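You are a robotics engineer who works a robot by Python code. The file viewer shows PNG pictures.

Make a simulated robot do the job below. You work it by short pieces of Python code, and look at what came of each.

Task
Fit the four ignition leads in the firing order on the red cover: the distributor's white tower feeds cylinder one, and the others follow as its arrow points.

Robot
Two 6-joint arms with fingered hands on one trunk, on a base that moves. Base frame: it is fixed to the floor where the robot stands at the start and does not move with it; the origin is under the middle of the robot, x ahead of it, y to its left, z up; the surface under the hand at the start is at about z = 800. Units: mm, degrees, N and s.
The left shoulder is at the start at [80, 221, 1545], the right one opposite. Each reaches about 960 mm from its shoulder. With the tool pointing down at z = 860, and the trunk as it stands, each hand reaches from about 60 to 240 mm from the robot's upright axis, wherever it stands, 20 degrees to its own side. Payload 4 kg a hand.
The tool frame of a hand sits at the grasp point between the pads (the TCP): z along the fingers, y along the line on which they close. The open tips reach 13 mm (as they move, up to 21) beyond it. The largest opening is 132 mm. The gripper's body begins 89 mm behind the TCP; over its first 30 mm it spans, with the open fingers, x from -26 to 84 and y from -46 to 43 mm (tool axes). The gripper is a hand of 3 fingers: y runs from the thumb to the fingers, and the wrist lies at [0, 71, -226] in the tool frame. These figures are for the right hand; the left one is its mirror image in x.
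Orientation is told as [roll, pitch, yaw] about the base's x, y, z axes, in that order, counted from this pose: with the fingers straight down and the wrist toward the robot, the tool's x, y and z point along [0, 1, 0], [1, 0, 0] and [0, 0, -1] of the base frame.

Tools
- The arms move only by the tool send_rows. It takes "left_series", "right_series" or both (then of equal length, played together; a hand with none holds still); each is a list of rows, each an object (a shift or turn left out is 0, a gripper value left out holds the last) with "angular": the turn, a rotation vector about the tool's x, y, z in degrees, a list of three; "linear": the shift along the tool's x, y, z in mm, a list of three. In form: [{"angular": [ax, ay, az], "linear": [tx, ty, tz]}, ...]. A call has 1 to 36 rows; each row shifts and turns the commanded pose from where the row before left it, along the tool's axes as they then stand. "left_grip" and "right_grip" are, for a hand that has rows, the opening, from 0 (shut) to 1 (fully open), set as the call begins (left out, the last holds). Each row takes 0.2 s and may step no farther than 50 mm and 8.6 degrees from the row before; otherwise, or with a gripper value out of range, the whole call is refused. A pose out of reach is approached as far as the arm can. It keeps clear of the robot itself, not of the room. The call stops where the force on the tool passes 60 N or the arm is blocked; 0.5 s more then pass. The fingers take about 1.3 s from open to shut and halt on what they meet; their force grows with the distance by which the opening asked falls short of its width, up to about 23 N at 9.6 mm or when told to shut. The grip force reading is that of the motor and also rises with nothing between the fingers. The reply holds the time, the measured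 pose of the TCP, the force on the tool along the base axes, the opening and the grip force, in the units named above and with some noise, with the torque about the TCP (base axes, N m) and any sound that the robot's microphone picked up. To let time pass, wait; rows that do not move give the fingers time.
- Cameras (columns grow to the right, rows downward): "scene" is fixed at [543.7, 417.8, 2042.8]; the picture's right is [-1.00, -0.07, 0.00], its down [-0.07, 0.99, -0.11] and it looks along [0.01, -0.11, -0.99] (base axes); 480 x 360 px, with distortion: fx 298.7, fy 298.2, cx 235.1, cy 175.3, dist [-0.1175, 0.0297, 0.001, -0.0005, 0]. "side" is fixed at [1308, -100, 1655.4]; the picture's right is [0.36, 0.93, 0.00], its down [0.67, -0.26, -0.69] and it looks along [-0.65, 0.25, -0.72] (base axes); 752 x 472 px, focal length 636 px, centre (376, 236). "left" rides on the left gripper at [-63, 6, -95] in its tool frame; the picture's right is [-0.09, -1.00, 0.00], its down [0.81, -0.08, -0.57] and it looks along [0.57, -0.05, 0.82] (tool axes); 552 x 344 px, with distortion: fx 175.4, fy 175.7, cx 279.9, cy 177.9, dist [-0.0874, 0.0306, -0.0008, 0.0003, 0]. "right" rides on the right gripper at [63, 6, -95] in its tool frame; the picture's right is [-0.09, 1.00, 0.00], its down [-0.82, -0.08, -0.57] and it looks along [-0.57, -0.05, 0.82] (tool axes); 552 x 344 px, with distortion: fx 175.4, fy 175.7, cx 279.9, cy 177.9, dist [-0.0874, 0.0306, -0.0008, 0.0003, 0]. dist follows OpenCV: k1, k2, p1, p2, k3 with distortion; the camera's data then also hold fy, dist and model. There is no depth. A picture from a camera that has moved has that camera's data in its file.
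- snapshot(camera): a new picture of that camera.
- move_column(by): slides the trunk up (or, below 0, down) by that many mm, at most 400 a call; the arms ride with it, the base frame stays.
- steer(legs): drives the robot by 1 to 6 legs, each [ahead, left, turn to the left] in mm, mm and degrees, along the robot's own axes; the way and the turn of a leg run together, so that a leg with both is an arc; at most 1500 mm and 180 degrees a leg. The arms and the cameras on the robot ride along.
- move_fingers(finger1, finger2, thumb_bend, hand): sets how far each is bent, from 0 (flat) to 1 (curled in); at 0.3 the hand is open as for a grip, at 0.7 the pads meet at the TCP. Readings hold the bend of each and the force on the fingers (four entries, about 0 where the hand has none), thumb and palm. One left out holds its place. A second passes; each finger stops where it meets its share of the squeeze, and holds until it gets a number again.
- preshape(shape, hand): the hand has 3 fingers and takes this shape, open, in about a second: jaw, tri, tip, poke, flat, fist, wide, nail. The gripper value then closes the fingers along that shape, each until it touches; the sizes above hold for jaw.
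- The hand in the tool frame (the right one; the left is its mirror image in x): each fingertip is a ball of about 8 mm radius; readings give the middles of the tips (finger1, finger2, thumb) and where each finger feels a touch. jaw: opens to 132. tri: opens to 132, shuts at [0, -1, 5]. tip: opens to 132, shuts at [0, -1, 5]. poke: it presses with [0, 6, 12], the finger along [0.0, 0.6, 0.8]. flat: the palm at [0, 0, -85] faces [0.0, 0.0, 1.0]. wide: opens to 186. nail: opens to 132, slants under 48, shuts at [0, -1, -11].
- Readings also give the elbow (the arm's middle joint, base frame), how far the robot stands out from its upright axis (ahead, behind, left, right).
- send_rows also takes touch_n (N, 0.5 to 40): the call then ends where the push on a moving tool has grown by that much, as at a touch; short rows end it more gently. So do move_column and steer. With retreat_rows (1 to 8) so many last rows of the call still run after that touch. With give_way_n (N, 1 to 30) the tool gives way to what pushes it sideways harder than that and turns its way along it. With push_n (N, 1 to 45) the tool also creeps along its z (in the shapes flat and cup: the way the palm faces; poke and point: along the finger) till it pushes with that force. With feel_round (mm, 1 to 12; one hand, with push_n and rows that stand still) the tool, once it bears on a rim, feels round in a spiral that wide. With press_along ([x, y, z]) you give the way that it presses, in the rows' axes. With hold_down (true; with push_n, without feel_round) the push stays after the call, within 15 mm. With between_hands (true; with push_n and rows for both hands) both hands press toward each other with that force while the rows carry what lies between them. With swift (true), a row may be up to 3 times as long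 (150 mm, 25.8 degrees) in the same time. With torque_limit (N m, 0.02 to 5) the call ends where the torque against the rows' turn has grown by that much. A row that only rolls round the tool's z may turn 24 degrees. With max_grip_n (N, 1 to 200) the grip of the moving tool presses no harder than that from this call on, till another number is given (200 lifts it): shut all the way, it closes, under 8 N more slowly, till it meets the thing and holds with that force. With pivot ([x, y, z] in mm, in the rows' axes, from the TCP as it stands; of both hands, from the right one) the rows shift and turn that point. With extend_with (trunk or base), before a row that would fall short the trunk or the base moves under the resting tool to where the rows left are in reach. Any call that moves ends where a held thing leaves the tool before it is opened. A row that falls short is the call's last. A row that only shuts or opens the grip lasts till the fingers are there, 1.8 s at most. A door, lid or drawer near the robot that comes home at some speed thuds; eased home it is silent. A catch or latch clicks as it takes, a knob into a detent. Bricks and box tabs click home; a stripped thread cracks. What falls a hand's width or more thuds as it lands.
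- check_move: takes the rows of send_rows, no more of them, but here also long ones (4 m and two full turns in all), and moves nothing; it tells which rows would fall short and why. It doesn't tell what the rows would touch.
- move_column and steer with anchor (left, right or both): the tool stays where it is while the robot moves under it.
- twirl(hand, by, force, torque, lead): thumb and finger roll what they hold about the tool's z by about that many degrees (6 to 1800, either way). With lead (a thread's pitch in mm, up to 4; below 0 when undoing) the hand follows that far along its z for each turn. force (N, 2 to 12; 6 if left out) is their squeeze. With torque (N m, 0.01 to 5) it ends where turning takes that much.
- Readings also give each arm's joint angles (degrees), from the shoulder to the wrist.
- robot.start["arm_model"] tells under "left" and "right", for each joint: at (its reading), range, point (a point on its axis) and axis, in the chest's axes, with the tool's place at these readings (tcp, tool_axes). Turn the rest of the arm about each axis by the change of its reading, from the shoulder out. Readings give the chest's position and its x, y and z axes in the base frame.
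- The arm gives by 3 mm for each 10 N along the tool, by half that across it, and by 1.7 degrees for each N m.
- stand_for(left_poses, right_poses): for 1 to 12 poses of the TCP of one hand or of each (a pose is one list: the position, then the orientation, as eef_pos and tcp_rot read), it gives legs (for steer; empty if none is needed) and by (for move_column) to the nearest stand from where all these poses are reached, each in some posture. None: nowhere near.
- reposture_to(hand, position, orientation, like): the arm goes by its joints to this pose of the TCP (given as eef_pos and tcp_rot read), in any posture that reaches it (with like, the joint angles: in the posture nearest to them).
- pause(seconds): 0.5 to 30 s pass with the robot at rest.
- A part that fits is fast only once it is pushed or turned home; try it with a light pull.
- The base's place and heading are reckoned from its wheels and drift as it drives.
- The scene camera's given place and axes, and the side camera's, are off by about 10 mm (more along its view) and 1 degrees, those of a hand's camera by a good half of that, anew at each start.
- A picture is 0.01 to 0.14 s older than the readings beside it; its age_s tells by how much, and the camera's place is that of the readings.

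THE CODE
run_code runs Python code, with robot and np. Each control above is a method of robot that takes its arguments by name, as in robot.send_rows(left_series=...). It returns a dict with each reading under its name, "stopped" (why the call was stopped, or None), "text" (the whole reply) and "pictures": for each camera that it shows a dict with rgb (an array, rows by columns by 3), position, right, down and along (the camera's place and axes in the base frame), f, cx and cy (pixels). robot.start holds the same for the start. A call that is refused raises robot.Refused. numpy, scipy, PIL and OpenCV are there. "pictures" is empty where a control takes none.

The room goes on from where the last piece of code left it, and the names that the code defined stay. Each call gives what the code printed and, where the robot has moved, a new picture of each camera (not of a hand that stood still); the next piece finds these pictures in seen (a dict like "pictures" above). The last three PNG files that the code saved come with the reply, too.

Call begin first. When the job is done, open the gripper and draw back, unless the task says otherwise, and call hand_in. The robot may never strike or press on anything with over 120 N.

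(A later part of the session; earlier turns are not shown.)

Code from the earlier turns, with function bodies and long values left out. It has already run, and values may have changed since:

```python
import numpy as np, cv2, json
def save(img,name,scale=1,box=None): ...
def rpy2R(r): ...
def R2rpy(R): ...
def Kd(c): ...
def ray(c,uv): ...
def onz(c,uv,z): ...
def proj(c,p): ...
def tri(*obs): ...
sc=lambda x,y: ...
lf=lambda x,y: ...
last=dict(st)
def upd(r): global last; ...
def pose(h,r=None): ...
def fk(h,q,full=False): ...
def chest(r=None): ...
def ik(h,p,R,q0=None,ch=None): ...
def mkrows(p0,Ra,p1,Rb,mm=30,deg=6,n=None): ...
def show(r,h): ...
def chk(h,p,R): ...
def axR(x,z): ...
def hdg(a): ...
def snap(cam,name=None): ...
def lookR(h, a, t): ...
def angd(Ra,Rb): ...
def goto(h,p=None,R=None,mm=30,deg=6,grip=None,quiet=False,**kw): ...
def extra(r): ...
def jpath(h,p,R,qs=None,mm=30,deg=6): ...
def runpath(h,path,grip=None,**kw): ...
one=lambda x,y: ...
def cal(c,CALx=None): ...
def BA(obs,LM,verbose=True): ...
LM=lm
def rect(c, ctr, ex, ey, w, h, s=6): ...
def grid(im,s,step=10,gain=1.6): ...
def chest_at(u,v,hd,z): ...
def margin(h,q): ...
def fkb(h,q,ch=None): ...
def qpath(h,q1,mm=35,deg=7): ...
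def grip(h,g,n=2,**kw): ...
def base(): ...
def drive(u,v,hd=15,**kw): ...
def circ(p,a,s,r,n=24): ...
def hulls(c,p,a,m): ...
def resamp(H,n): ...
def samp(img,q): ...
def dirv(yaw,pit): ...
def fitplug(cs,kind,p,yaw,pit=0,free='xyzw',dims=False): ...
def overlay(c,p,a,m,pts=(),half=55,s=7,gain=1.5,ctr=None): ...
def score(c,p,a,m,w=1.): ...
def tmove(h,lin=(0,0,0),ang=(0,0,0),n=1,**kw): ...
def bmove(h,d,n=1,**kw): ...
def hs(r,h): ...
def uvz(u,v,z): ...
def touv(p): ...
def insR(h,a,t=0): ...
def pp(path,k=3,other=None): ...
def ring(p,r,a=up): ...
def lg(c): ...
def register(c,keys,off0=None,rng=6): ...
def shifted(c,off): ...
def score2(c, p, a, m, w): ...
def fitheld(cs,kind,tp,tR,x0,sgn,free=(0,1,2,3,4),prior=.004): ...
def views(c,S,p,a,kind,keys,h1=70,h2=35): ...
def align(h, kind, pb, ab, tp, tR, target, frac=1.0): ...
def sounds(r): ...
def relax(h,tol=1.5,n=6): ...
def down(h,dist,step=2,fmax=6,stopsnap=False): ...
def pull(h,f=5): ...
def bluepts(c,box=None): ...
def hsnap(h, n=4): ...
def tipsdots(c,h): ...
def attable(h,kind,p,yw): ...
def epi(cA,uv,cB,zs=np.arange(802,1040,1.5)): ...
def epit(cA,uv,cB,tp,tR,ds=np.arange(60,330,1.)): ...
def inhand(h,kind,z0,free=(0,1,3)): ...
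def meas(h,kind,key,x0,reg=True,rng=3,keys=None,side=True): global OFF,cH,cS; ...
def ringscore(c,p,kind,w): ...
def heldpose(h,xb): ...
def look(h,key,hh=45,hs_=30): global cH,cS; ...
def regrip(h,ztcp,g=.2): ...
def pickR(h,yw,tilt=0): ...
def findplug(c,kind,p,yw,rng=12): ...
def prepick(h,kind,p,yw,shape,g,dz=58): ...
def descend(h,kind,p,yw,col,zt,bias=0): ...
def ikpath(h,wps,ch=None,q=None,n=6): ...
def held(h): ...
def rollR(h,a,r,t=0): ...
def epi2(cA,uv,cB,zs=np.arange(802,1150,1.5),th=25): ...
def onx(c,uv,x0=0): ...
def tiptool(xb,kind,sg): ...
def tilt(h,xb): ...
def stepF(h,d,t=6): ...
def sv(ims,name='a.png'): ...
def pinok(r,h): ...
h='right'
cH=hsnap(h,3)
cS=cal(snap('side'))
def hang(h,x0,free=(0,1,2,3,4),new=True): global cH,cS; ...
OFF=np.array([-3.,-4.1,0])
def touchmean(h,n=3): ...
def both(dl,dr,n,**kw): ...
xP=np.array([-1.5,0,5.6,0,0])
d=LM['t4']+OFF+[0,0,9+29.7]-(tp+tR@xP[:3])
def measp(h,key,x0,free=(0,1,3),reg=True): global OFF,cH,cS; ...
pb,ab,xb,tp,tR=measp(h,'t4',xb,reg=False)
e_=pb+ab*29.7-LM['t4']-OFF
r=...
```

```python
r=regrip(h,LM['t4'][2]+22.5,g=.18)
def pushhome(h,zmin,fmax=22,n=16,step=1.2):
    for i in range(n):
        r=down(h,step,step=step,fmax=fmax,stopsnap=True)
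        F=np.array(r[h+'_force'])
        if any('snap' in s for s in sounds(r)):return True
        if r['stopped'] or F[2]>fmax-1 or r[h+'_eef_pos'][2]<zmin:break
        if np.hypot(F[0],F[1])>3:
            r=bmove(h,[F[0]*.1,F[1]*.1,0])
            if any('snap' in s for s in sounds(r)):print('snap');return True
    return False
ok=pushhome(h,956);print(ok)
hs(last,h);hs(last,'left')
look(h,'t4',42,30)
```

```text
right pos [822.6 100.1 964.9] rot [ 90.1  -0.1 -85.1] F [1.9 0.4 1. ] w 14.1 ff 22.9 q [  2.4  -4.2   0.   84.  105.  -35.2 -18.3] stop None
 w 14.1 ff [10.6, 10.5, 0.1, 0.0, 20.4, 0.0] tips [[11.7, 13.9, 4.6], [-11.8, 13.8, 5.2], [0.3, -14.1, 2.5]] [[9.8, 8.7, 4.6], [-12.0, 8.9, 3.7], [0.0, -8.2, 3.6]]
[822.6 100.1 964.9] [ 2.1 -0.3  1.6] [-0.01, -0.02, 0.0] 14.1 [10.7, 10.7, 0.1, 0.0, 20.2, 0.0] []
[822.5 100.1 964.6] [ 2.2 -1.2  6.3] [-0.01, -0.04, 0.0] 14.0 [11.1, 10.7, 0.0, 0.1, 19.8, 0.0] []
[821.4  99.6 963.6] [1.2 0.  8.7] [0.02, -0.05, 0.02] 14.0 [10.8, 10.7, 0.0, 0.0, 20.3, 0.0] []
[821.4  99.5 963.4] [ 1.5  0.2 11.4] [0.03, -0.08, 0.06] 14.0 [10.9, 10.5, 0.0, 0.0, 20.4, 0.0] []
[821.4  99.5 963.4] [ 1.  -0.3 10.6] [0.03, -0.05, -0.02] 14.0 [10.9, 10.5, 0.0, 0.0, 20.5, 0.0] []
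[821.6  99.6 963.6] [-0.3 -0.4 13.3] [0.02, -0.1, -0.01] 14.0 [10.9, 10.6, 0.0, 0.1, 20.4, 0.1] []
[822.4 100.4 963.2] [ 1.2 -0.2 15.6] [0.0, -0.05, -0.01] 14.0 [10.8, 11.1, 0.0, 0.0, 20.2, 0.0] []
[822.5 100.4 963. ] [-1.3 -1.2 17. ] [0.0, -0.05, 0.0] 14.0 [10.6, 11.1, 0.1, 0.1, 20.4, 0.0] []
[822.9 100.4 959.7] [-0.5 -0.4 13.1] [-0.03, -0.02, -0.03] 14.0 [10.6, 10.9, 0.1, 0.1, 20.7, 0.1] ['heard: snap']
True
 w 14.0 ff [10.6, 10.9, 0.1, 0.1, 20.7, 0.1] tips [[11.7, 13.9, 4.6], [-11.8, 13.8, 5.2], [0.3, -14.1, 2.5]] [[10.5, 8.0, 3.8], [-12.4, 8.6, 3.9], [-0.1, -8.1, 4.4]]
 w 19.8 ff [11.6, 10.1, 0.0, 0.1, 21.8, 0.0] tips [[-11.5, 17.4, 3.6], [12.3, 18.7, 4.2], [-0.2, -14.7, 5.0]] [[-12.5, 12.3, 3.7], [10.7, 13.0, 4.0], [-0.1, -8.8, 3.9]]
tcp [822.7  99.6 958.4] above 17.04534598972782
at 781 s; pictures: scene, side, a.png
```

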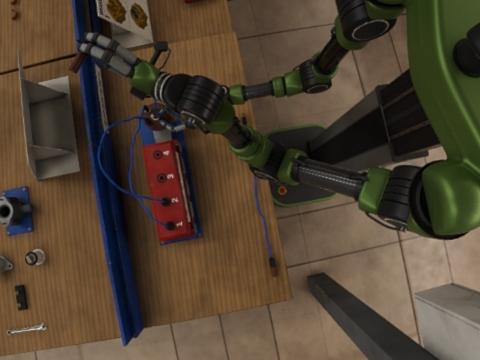

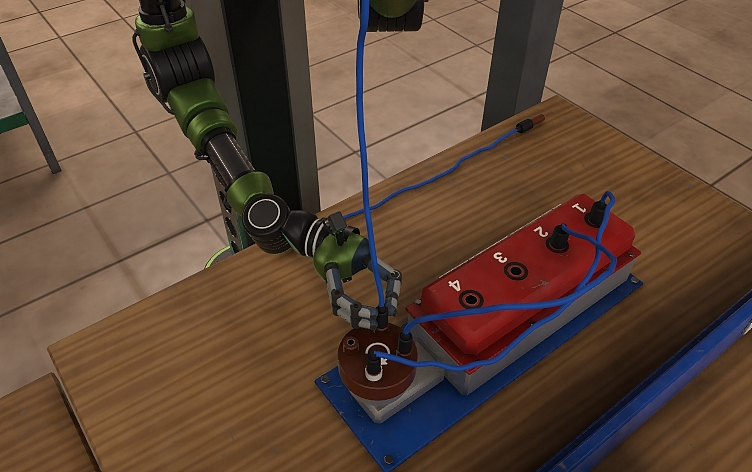

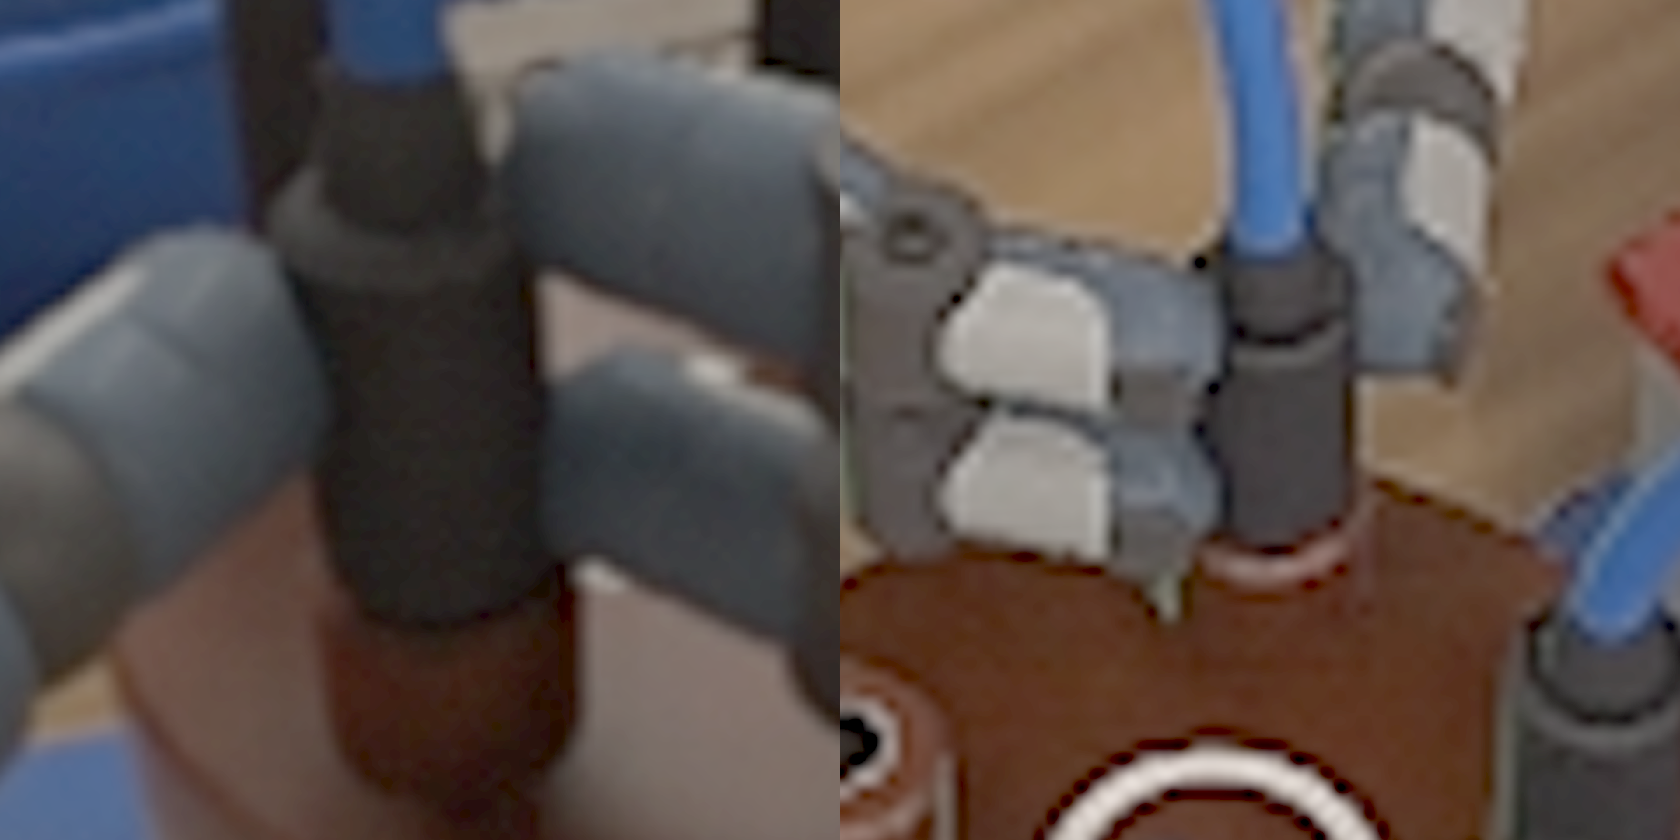

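```python
r=down(h,3,step=1,fmax=18)
r=relax(h);r=pull(h,4);r=relax(h)
r=grip(h,.24,4)
r=bmove(h,[0,0,10],n=2)
r=tmove(h,[0,0,-50],n=5,touch_n=5);show(r,h)
r=bmove(h,[0,0,15],n=2)
look(h,'t4',42,30);hs(last,'left')
```

```text
[822.9 100.4 959.6] [-0.8 -0.4 14.5] [-0.01, -0.06, -0.02] 14.0 [10.8, 11.1, 0.0, 0.0, 20.4, 0.0] []
[822.9 100.4 959.4] [-0.3 -0.8 17.5] [-0.02, -0.06, -0.01] 14.0 [10.7, 11.0, 0.0, 0.1, 20.1, 0.1] []
[823.1 100.4 959.3] [-0.2 -1.5 19. ] [-0.02, -0.02, -0.02] 14.0 [11.3, 11.1, 0.1, 0.0, 20.3, 0.1] []
pull [823.2 100.6 960.3] [ 1.8 -0.6 -5.7] ['left_mean force: [0.02, -0.07, -0.38]', 'right_mean force: [1.07, 0.12, -4.64]']
right pos [773.7  94.3 970.2] rot [ 90.    0.1 -85. ] F [-0.2  0.   0.5] w 31.4 ff 0.1 q [  1.6 -11.7   0.   91.9 104.5 -34.4 -17.6] stop None
tcp [773.7  94.4 984.6] above 43.31693175486316
 w 19.7 ff [11.2, 10.0, 0.0, 0.0, 21.5, 0.0] tips [[-11.5, 17.4, 3.6], [12.3, 18.7, 4.2], [-0.2, -14.7, 5.0]] [[-12.2, 12.4, 3.9], [11.4, 13.8, 4.2], [0.0, -8.7, 4.0]]
at 799 s; pictures: scene, right, side, a.png
```

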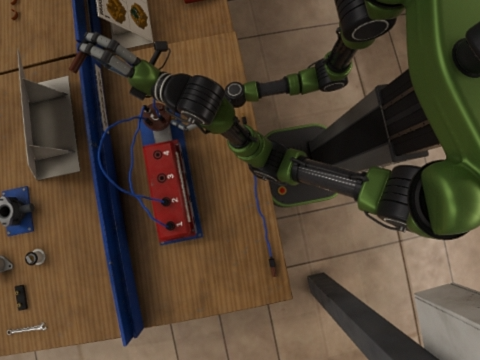

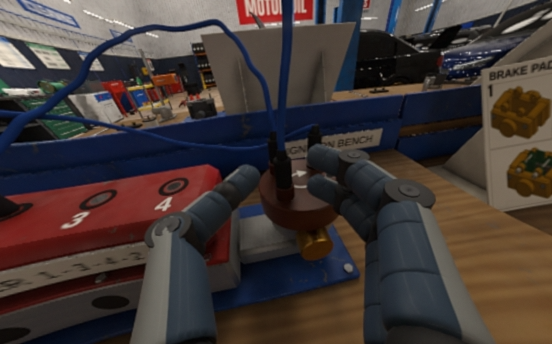

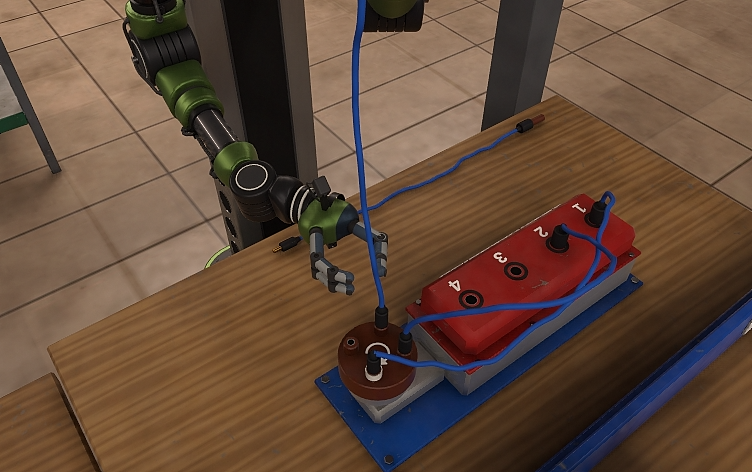

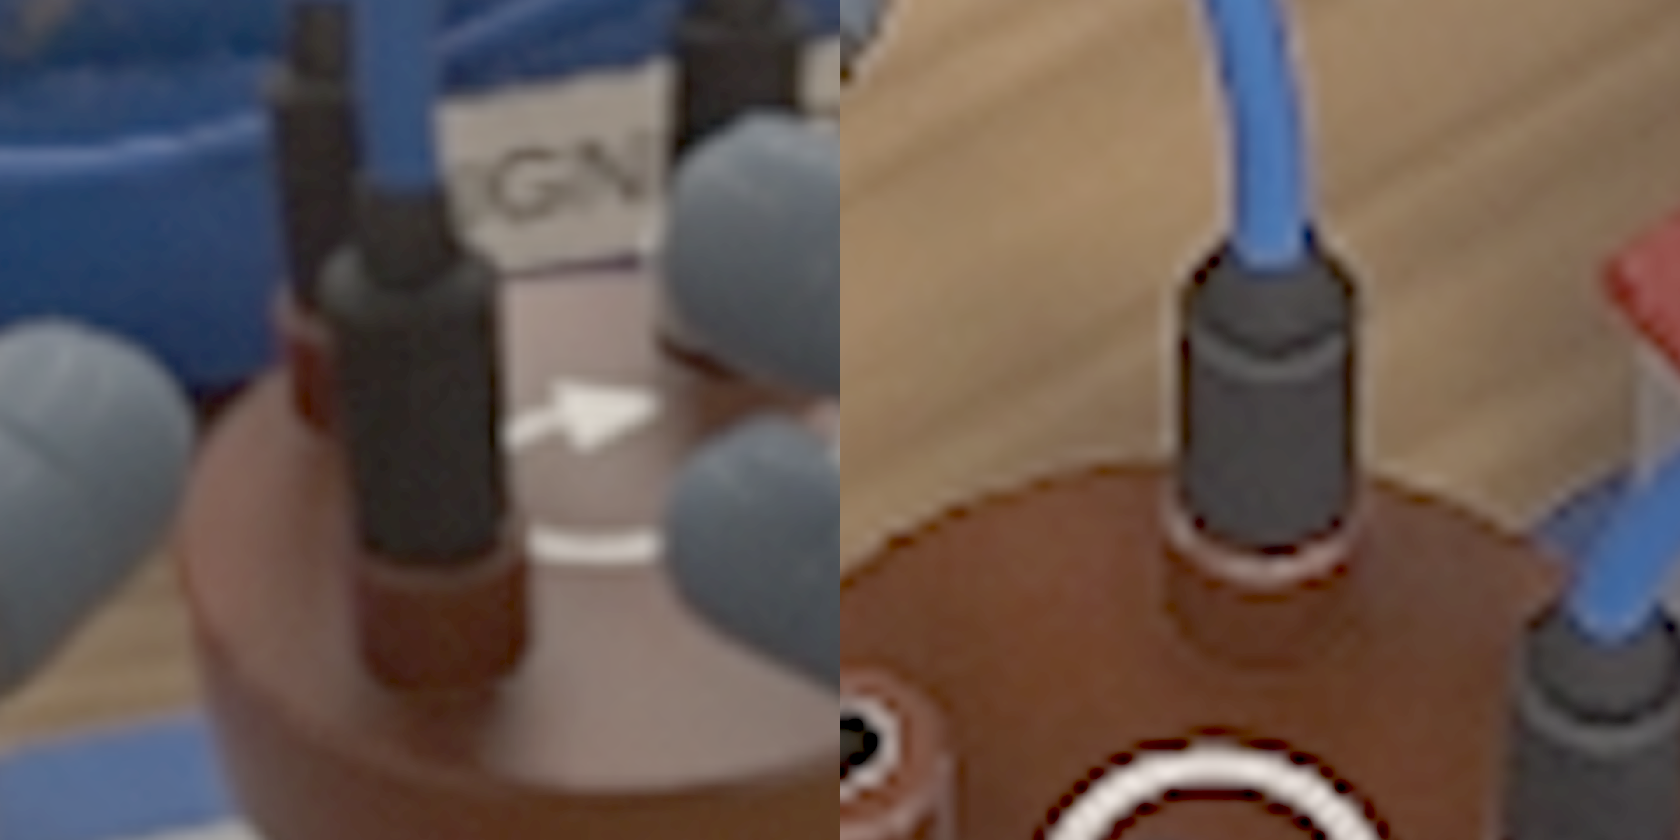

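```python
r=goto('right',uvz(700,-120,1010),insR('right',5,0),mm=20)
path=qpath('right',[15,-20,0,135,0,-80,0]);pp(path,3)
r=runpath('right',path)
h='left'
print(touv(pose(h)[0]))
ch=chest_at(190,-200,13.5,1440)
q,e=ik(h,pose(h)[0],pose(h)[1],None,ch);print(q,e,margin(h,q))
WL=[pose(h),(uvz(945,-60,1470),rollR(h,5,0,-15)),(uvz(985,-40,1330),rollR(h,12,25,0)),(uvz(975,0,1200),rollR(h,12,65,0)),(uvz(900,15,1110),rollR(h,12,90,0)),(LM['c4']+[0,0,80],insR(h,12,0)),(LM['c4']+[0,0,20],insR(h,12,0))]
ikpath(h,WL,ch=ch,q=q)
```

```text
right pos [ 707.2   66.  1010.8] rot [ 90.   0. -85.] F [ 0.  -0.2 -0.4] w 31.4 ff 0.1 q [  5.2 -23.7   0.  108.2  97.3 -37.1  -9.2] stop None
  uvz [ 700.2 -119.3 1010.8] x [ -0.   0. 100.] z [99.6  8.7 -0. ] 
  uvz [ 702.6  -98.5 1040.4] x [-13.9  29.6  94.5] z [97.  23.1  7. ] 
  uvz [ 700.7  -98.5 1046.8] x [-22.   57.9  78.5] z [94.7 32.   2.9] 
  uvz [ 695.  -128.2 1043. ] x [-21.6  81.5  53.8] z [94.9 30.6 -8.3] 
  uvz [ 680.  -187.6 1044.8] x [-11.3  96.5  23.8] z [ 96.6  16.3 -20.1] 
  uvz [ 656.8 -246.8 1058. ] x [  2.8 100.    0.2] z [ 96.6  -2.6 -25.8] 
  uvz [ 656.8 -246.8 1058. ] x [  2.8 100.    0.2] z [ 96.6  -2.6 -25.8] 
right pos [ 697.7  -68.9 1057.5] rot [  1.1 -75.1  -2.8] F [-0.2  0.3 -0.7] w 31.4 ff 0.0 q [ 15.6 -20.9   0.  135.4   0.6 -79.2  -0.4] stop None
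[ 832.5  -94.9 1523.2]
[  5.6  36.5   0.  130.4  39.6 -94.   -8.3] 4.806066308256087e-13 16.562349099511437
[ 945.  -60. 1470.] [ -3.5  39.9   0.  117.6   4.6 -92.7  -1.9] margin 18 err 0.0 dq 6
[ 985.  -40. 1330.] [ -0.6  33.6   0.  107.7  16.5 -88.9  18.8] margin 23 err 0.0 dq 4
[ 975.   -0. 1200.] [  8.3  19.1   0.   99.4  51.9 -63.6  24.5] margin 30 err 0.0 dq 7
[ 900.   15. 1110.] [ 12.6   4.1   0.   98.8  80.7 -55.2  16. ] margin 47 err 0.0 dq 5
[ 865.7   14.6 1015.7] [ 13.6  -0.9   0.   88.8  91.3 -55.1  -2.4] margin 50 err 0.0 dq 3
[865.7  14.6 955.7] [ 13.6   1.4   0.   75.9  98.6 -56.  -15.1] margin 59 err 0.0 dq 2
at 804 s; pictures: scene, right, side
```

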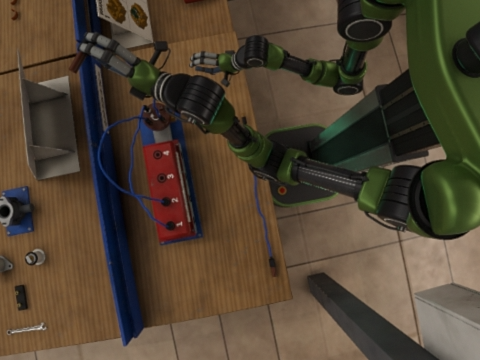

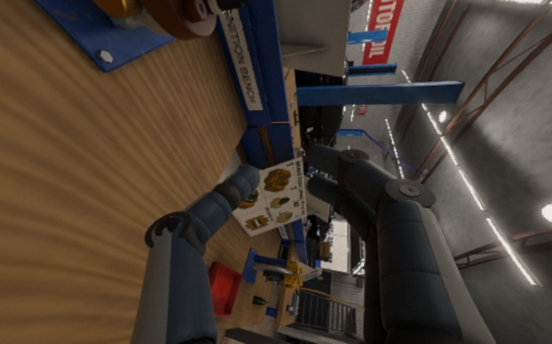

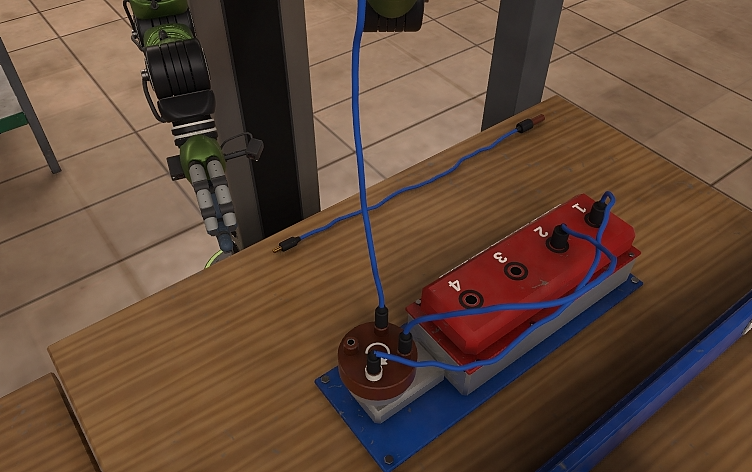

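```python
W1=[pose(h),(uvz(910,-80,1514),rollR(h,-12,0,-20)),(uvz(985,-65,1490),rollR(h,-5,0,-15)),(uvz(1000,-55,1430),rollR(h,0,5,-10))]
ikpath(h,W1)
for p_,R_ in W1[1:]:
    r=goto(h,p_,R_,mm=8,deg=3,touch_n=4);hs(r,h)
    if r['miss'] or r['stopped'] or not held(h):break
```

```text
[ 910.  -80. 1514.] [-31.5  51.3   0.   96.2  -5.8 -77.7   3.4] margin 37 err 0.0 dq 3
[ 985.  -65. 1490.] [-29.   57.3   0.   80.9 -10.  -73.9   7.4] margin 38 err 0.0 dq 3
[1000.  -55. 1430.] [-28.8  54.8   0.   78.1 -10.5 -73.6  14.7] margin 41 err 0.0 dq 1
left pos [ 900.1  157.3 1512.9] rot [179.1 -69.6 168.8] F [0.3 0.2 0.2] w 19.8 ff 22.9 q [-31.9  50.7   0.   97.   -6.5 -77.4   3.3] stop None
 w 19.8 ff [11.0, 10.8, 0.1, 0.1, 22.2, 0.1] tips [[-11.5, 17.4, 3.6], [12.3, 18.7, 4.2], [-0.2, -14.7, 5.0]] [[-11.5, 13.3, 4.0], [11.0, 12.6, 3.9], [0.0, -9.4, 3.9]]
left pos [ 969.   192.5 1491. ] rot [-179.4  -75.   174.6] F [ 0.   0.1 -0.2] w 19.8 ff 23.1 q [-29.3  57.1   0.   82.  -10.3 -74.6   7.6] stop None
 w 19.8 ff [11.1, 10.8, 0.1, 0.0, 22.0, 0.0] tips [[-11.5, 17.4, 3.6], [12.3, 18.7, 4.2], [-0.2, -14.7, 5.0]] [[-12.0, 12.5, 3.7], [10.4, 12.4, 3.3], [0.0, -8.7, 4.2]]
left pos [ 979.7  206.5 1430.8] rot [-153.   -79.3  152.7] F [0.5 0.8 0.5] w 19.8 ff 23.2 q [-29.2  54.4   0.   79.6 -10.9 -75.   14.6] stop None
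 w 19.8 ff [11.1, 10.8, 0.0, 0.1, 22.0, 0.1] tips [[-11.5, 17.4, 3.6], [12.3, 18.7, 4.2], [-0.2, -14.7, 5.0]] [[-12.5, 13.4, 3.8], [11.5, 12.8, 4.9], [-0.7, -9.6, 4.3]]
at 815 s; pictures: scene, left, side
```

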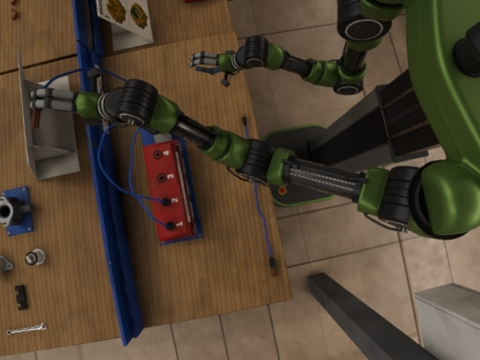

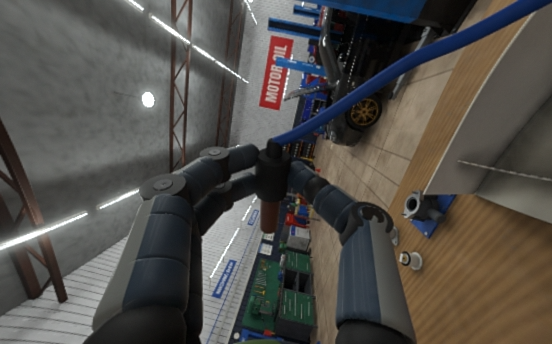

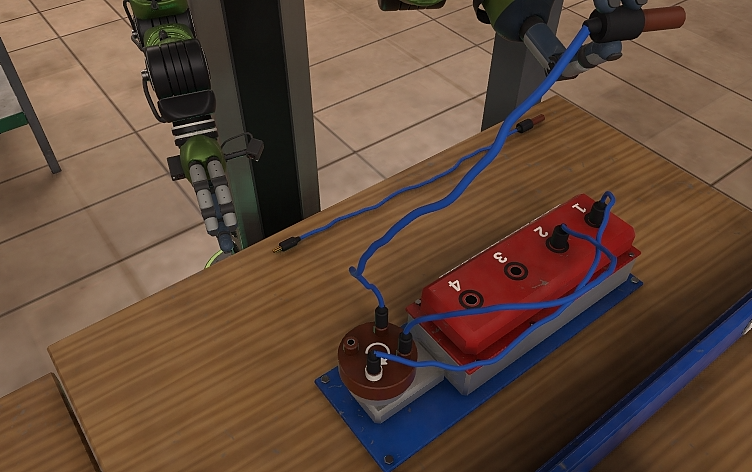

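```python
r=drive(190,-200,hd=base()[2],anchor='left');show(r,h);hs(r,h);print(touv(pose(h)[0]))
assert held(h)
r=goto(h,uvz(1010,50,1390),rollR(h,10,20,-5),mm=12,deg=3);hs(r,h)
r=goto(h,uvz(1010,60,1280),rollR(h,12,45,0),mm=12,deg=3);hs(r,h)
```

```text
base [ 232.  -145.4   13.3] uv 186 -200 None ['left_touch: [[-11.9, 12.6, 4.4], [10.9, 13.4, 3.8], [0.2, -9.5, 4.3]]']
left pos [ 979.3  199.7 1429.7] rot [-152.8  -79.4  152.1] F [-0.1 -0.9 -1.1] w 19.8 ff 23.4 q [  0.9  43.    0.  105.4  15.5 -89.8  -3.7] stop None
 w 19.8 ff [11.1, 10.6, 0.0, 0.0, 21.9, 0.0] tips [[-11.5, 17.4, 3.6], [12.3, 18.7, 4.2], [-0.2, -14.7, 5.0]] [[-11.9, 12.6, 4.4], [10.9, 13.4, 3.8], [0.2, -9.5, 4.3]]
[ 997.6  -60.6 1429.7]
left pos [ 963.9  310.7 1389.8] rot [-104.1  -69.1  113.3] F [ 0.8  0.1 -0.7] w 19.8 ff 23.0 q [ 10.6  41.6   0.  102.   24.1 -89.3   7.4] stop None
 w 19.8 ff [11.1, 10.7, 0.0, 0.1, 21.9, 0.1] tips [[-11.5, 17.4, 3.6], [12.3, 18.7, 4.2], [-0.2, -14.7, 5.0]] [[-12.1, 12.7, 3.7], [12.0, 12.7, 3.8], [0.4, -8.8, 4.0]]
left pos [ 960.4  319.8 1280.7] rot [-90.2 -45.  102.2] F [ 1.   0.5 -0.2] w 19.8 ff 22.7 q [ 13.6  32.3   0.   97.2  40.3 -78.7  18.3] stop None
 w 19.8 ff [11.0, 10.7, 0.0, 0.1, 21.8, 0.1] tips [[-11.5, 17.4, 3.6], [12.3, 18.7, 4.2], [-0.2, -14.7, 5.0]] [[-12.2, 13.4, 3.7], [11.4, 12.9, 4.2], [0.5, -8.8, 4.3]]
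at 828 s; pictures: scene, right, left, side
```

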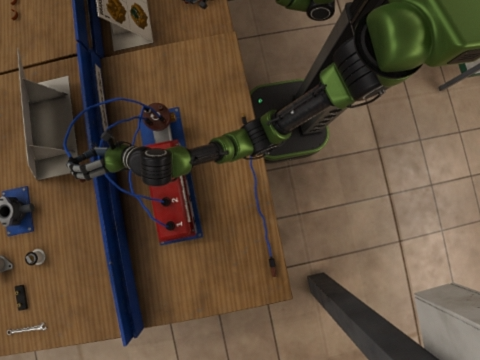

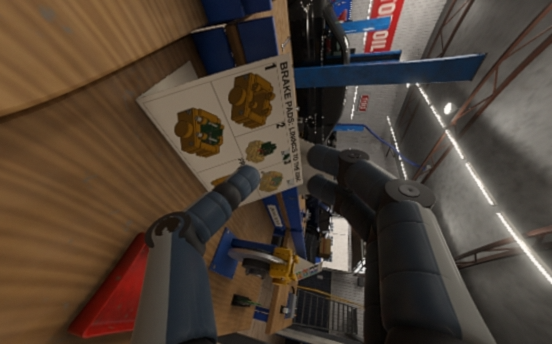

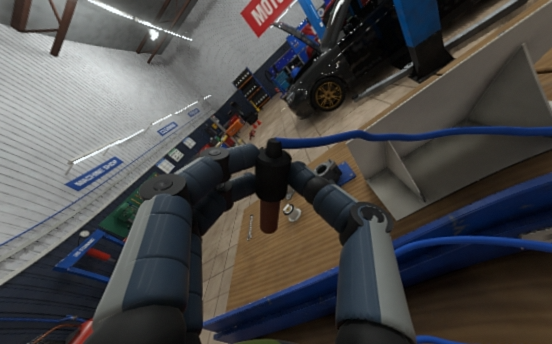

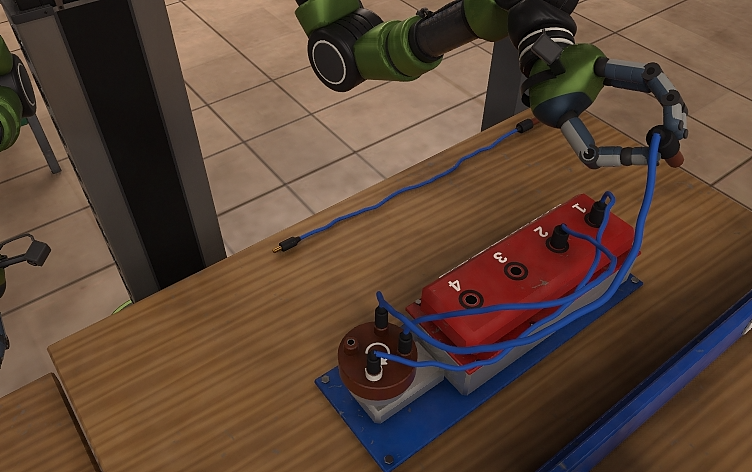

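```python
r=goto(h,uvz(950,60,1170),rollR(h,12,75,0),mm=12,deg=3);hs(r,h);assert held(h) and not r['miss']
r=goto(h,uvz(885,30,1090),rollR(h,12,90,0),mm=12,deg=3);hs(r,h);assert held(h) and not r['miss']
R=insR(h,12,0);xB=np.array([0,2,3.8,0,0])
r=goto(h,LM['c4']+OFF+[0,0,95]-R@xB[:3],R,mm=8,deg=3);hs(r,h)
pb,ab,xb,tp,tR=meas(h,'boot','c4',xB,rng=12,keys=['c4'])
```

```text
left pos [ 901.2  302.4 1170.4] rot [-89.8 -15.2 102. ] F [ 0.1 -0.4 -1.1] w 19.8 ff 22.7 q [ 17.2  15.4   0.   98.   66.1 -65.   19.9] stop None
 w 19.8 ff [11.2, 10.6, 0.0, 0.1, 21.7, 0.0] tips [[-11.5, 17.4, 3.6], [12.3, 18.7, 4.2], [-0.2, -14.7, 5.0]] [[-12.3, 13.2, 3.9], [11.2, 12.8, 3.3], [-0.7, -9.6, 4.0]]
left pos [ 848.   257.4 1089.1] rot [-90.2  -0.1 102. ] F [ 0.2  0.2 -0.7] w 19.8 ff 23.3 q [ 15.9   2.4   0.   97.5  83.7 -57.4  11.4] stop None
 w 19.8 ff [11.1, 10.6, 0.0, 0.0, 21.5, 0.0] tips [[-11.5, 17.4, 3.6], [12.3, 18.7, 4.2], [-0.2, -14.7, 5.0]] [[-12.1, 13.6, 4.2], [11.1, 13.3, 4.0], [0.3, -9.6, 3.8]]
left pos [ 826.   232.9 1029.7] rot [-90.1   0.4 102.1] F [-0.6  0.1 -0.6] w 19.8 ff 22.6 q [ 13.9  -2.1   0.   92.6  90.  -54.9   0.6] stop None
 w 19.8 ff [11.0, 10.6, 0.0, 0.0, 21.6, 0.0] tips [[-11.5, 17.4, 3.6], [12.3, 18.7, 4.2], [-0.2, -14.7, 5.0]] [[-11.8, 12.9, 3.2], [10.9, 12.4, 3.4], [-0.5, -9.0, 4.4]]
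OFF [ 3.  -5.2  0. ] inhand [ 1.4  1.4  4.2 -0.3  0.7] axis [   1.5   -0.8 -100. ] tip-socket [-5.3  1.8 38. ]
at 835 s; pictures: scene, left, side, a.png
```

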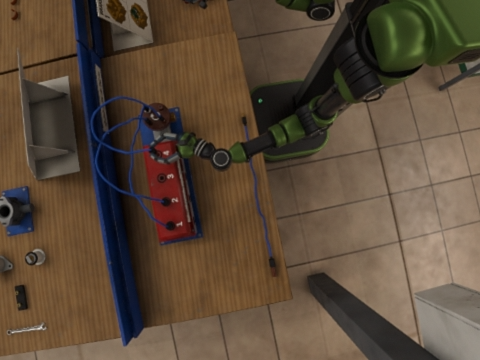

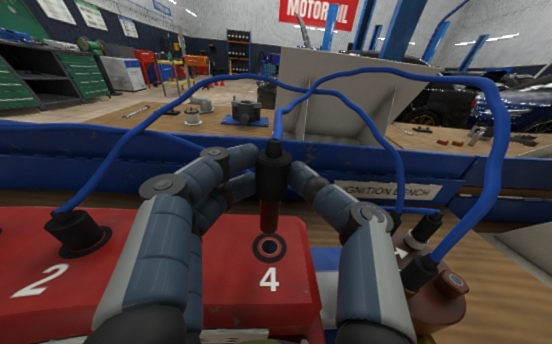

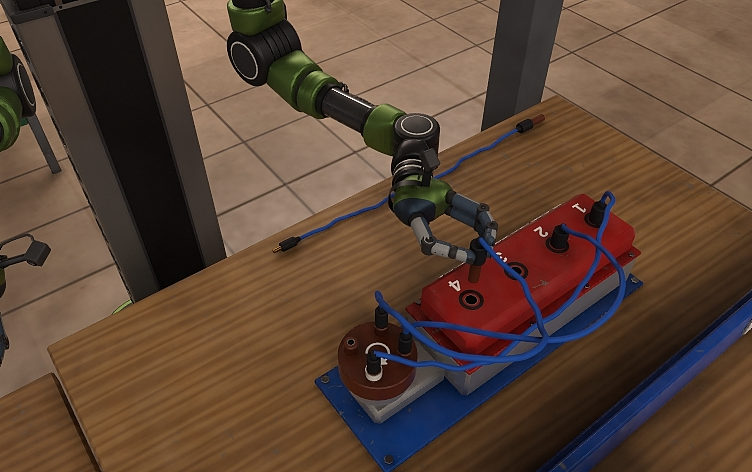

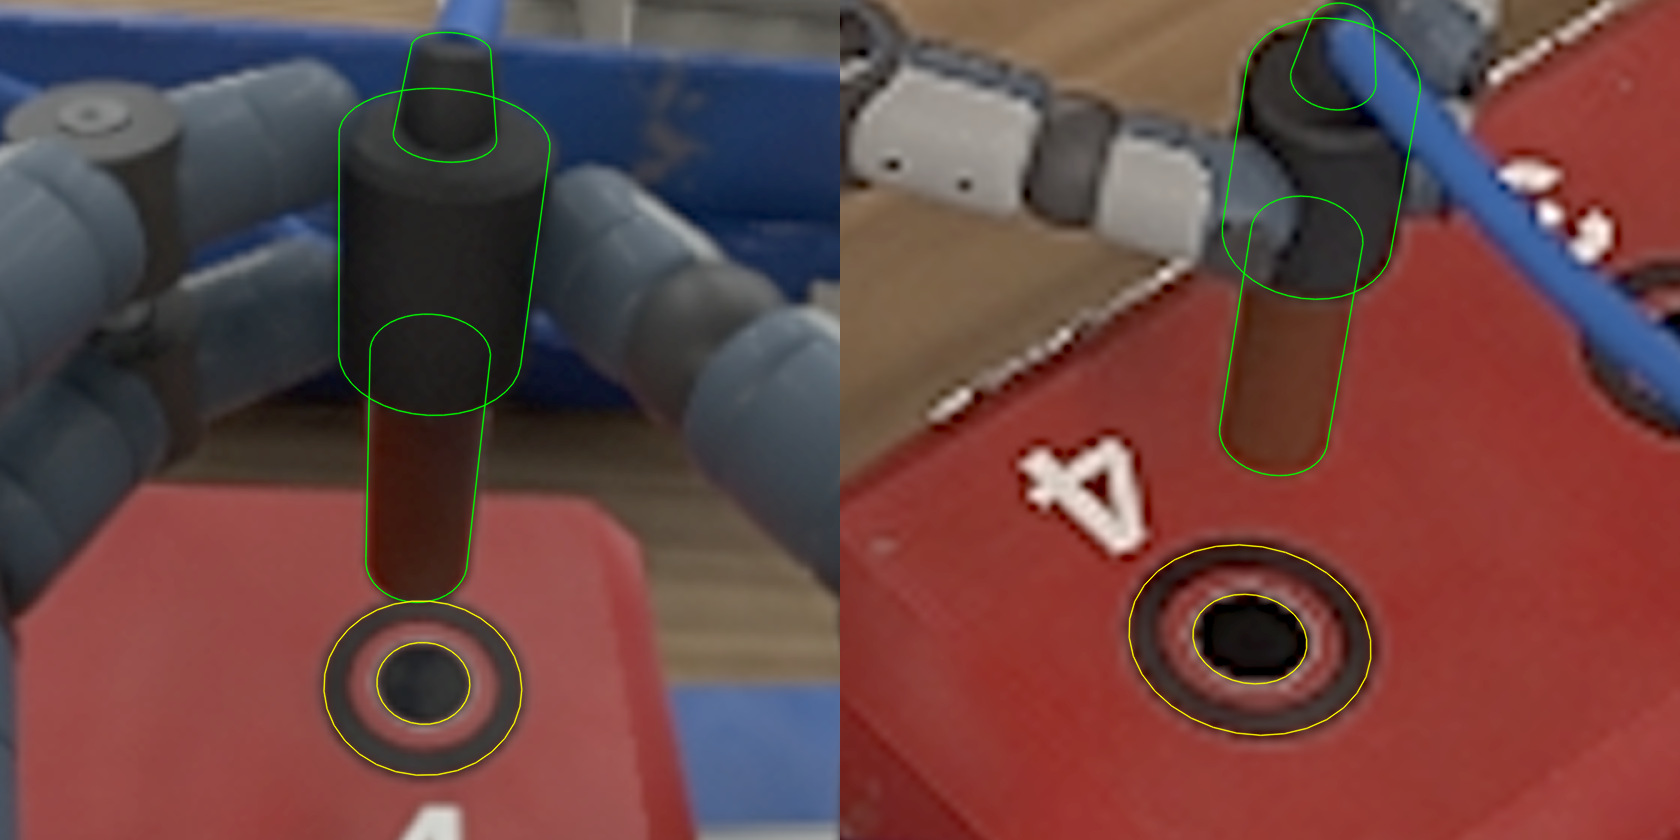

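```python
pt_,Rt_=align(h,'boot',pb,ab,tp,tR,LM['c4']+OFF+[0,0,7],frac=.5)
r=goto(h,pt_,Rt_,mm=6,deg=2,touch_n=4)
pb,ab,xb,tp,tR=meas(h,'boot','c4',xb,reg=False)
```

```text
left pos [831.7 230.5 998.7] rot [-89.7  -0.2 102.1] F [-0.5 -0.4 -0.7] w 19.8 ff 22.5 q [ 13.2  -0.7   0.   86.4  92.6 -54.3  -5.1] stop None
OFF [ 3.  -5.2  0. ] inhand [ 2.   1.4  4.3 -0.6  0.6] axis [   0.6   -0.5 -100. ] tip-socket [-0.   0.   6.7]
at 837 s; pictures: scene, left, side, a.png
```

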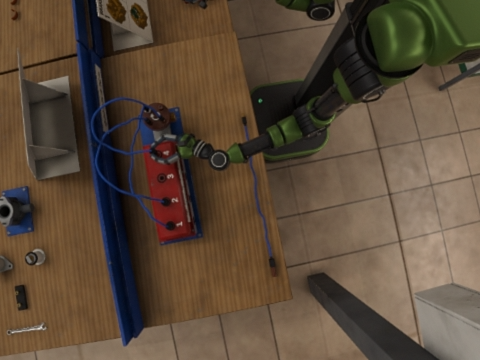

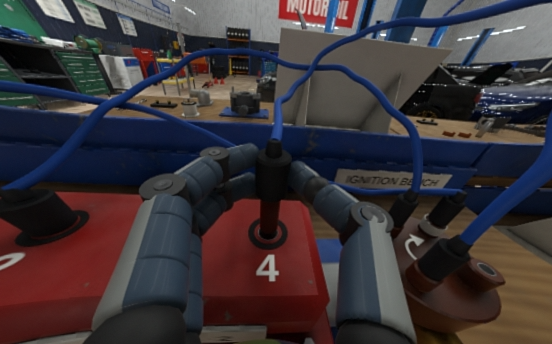

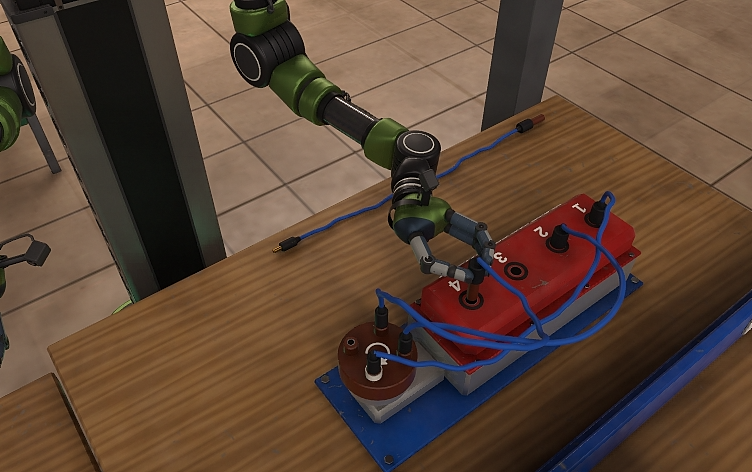

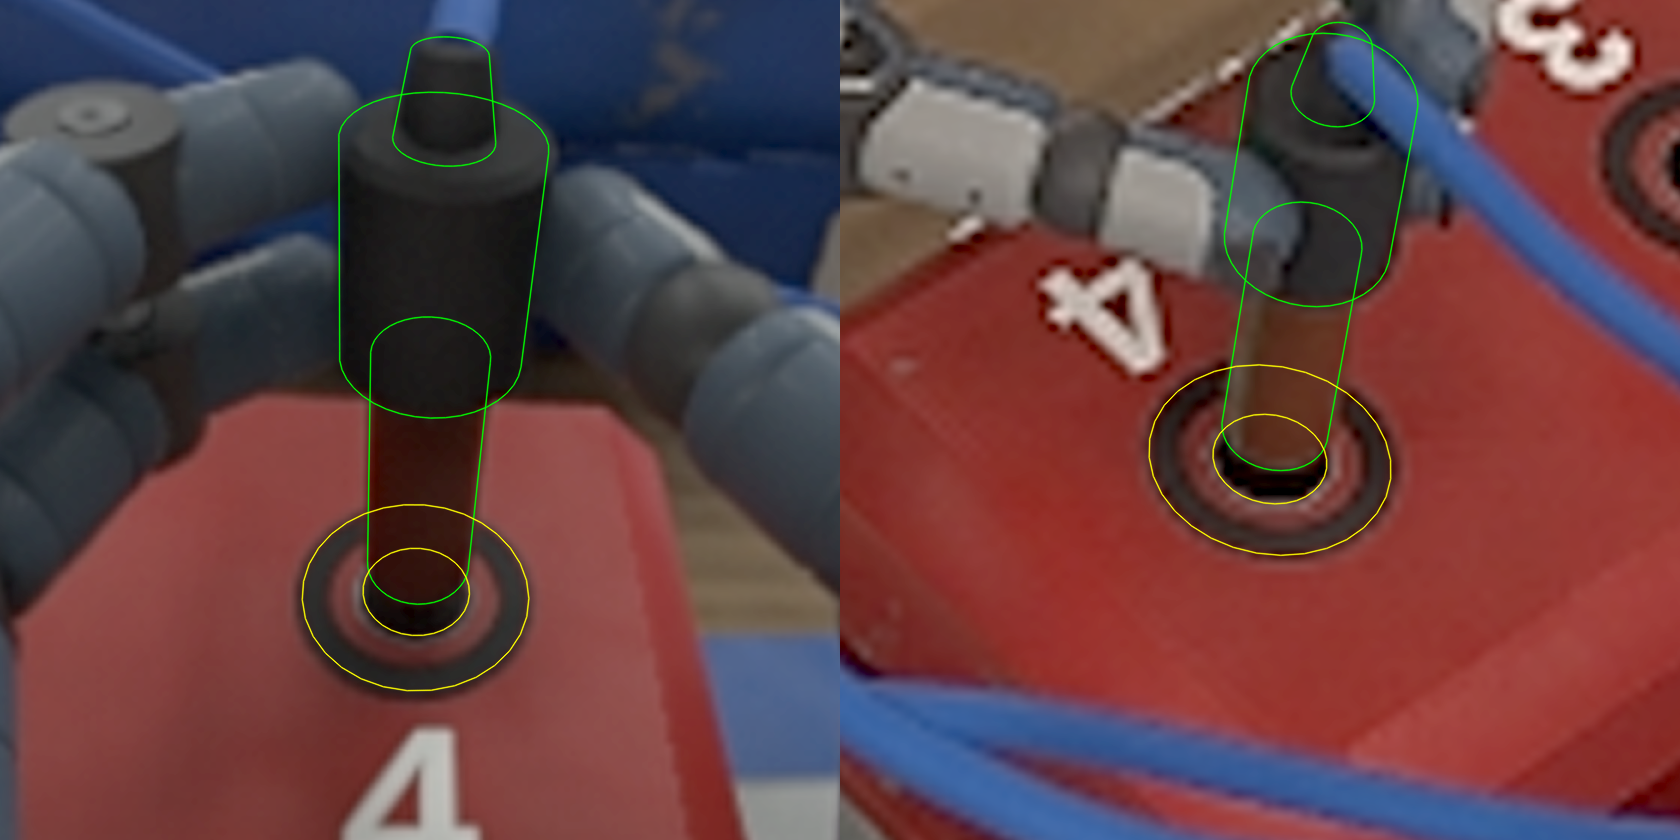

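```python
r=down(h,30,step=3,fmax=6)
if r[h+'_eef_pos'][2]<975:
    for i in range(12):
        r=down(h,2,step=2,fmax=18,stopsnap=True);F=np.array(r[h+'_force'])
        if r['stopped'] or r[h+'_eef_pos'][2]<959.5 or F[2]>18 or any('snap' in s for s in sounds(r)):break
        if np.hypot(F[0],F[1])>3:bmove(h,[F[0]*.1,F[1]*.1,0])
hs(r,h)
look(h,'c4',42)
```

```text
[830.9 230.5 996.4] [ 0.3 -0.2 -0.4] [0.02, 0.01, 0.0] 19.8 [11.1, 10.7, 0.0, 0.1, 21.6, 0.1] []
[831.8 229.  994.2] [ 0.2 -0.8 -0.2] [0.01, -0.02, 0.03] 19.8 [11.1, 10.6, 0.1, 0.1, 21.6, 0.0] []
[832.1 231.3 990.4] [ 0.4 -0.3 -0.3] [-0.02, -0.02, 0.0] 19.8 [11.1, 10.5, 0.0, 0.1, 21.5, 0.0] []
[832.4 230.3 987.9] [0.  0.  0.1] [0.0, 0.0, -0.01] 19.8 [11.1, 10.8, 0.1, 0.0, 21.5, 0.0] []
[832.3 229.3 984.9] [ 0.8 -0.3 -0.3] [-0.04, -0.03, 0.0] 19.8 [11.2, 10.6, 0.1, 0.0, 21.7, 0.1] []
[831.3 230.3 982.7] [0.2 0.3 0. ] [0.04, -0.02, 0.01] 19.8 [11.4, 10.8, 0.0, 0.0, 21.7, 0.0] []
[830.7 230.  980.1] [ 0.3  0.4 -0.4] [0.0, -0.01, 0.01] 19.8 [11.2, 10.7, 0.0, 0.0, 21.7, 0.1] []
[832.  230.3 977.7] [-0.2  0.1  2.9] [0.05, -0.01, 0.01] 19.8 [11.2, 11.1, 0.0, 0.0, 21.5, 0.0] []
[831.1 228.9 974.3] [0.3 0.6 3.5] [0.04, -0.01, -0.01] 19.8 [11.0, 11.3, 0.0, 0.0, 21.4, 0.0] []
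[832.1 230.8 971. ] [0.5 1.6 3.8] [0.1, -0.02, 0.0] 19.8 [11.3, 10.9, 0.0, 0.1, 21.6, 0.1] []
[832.3 229.6 971. ] [ 0.  -0.6  6.1] [0.07, 0.01, 0.0] 19.8 [11.1, 11.4, 0.0, 0.0, 21.3, 0.0] []
[831.8 230.5 969.9] [-0.4  1.1  9.7] [0.03, -0.02, 0.0] 19.8 [11.2, 11.0, 0.0, 0.1, 21.6, 0.0] []
[832.3 228.7 968.2] [ 0.   0.2 11.9] [0.01, -0.01, 0.02] 19.8 [11.3, 10.9, 0.1, 0.0, 21.7, 0.0] []
[832.5 228.8 967.8] [-1.   0.1 13.2] [0.02, 0.03, -0.07] 19.8 [11.6, 10.6, 0.1, 0.0, 21.9, 0.0] []
[832.4 229.8 965.8] [-0.7  0.1 12.1] [0.05, 0.01, -0.02] 19.8 [11.6, 10.2, 0.0, 0.1, 21.9, 0.0] []
[832.4 230.1 963.2] [-0.2  0.8 11.2] [0.05, -0.03, 0.01] 19.8 [11.7, 10.6, 0.0, 0.0, 21.3, 0.1] []
[832.1 229.8 962.2] [-1.5  1.5 11.9] [0.02, 0.0, 0.02] 19.8 [11.7, 10.3, 0.1, 0.1, 21.5, 0.1] []
[832.5 230.1 959.2] [-0.8 -0.1 12.1] [-0.03, 0.01, 0.0] 19.8 [11.8, 10.2, 0.0, 0.0, 21.6, 0.0] []
 w 19.8 ff [11.8, 10.2, 0.0, 0.0, 21.6, 0.0] tips [[-11.5, 17.4, 3.6], [12.3, 18.7, 4.2], [-0.2, -14.7, 5.0]] [[-11.4, 13.4, 3.7], [12.3, 13.1, 3.8], [-0.1, -8.9, 3.8]]
tcp [831.7 230.8 959.2] above 23.51472113643922
at 849 s; pictures: scene, left, side, a.png
```

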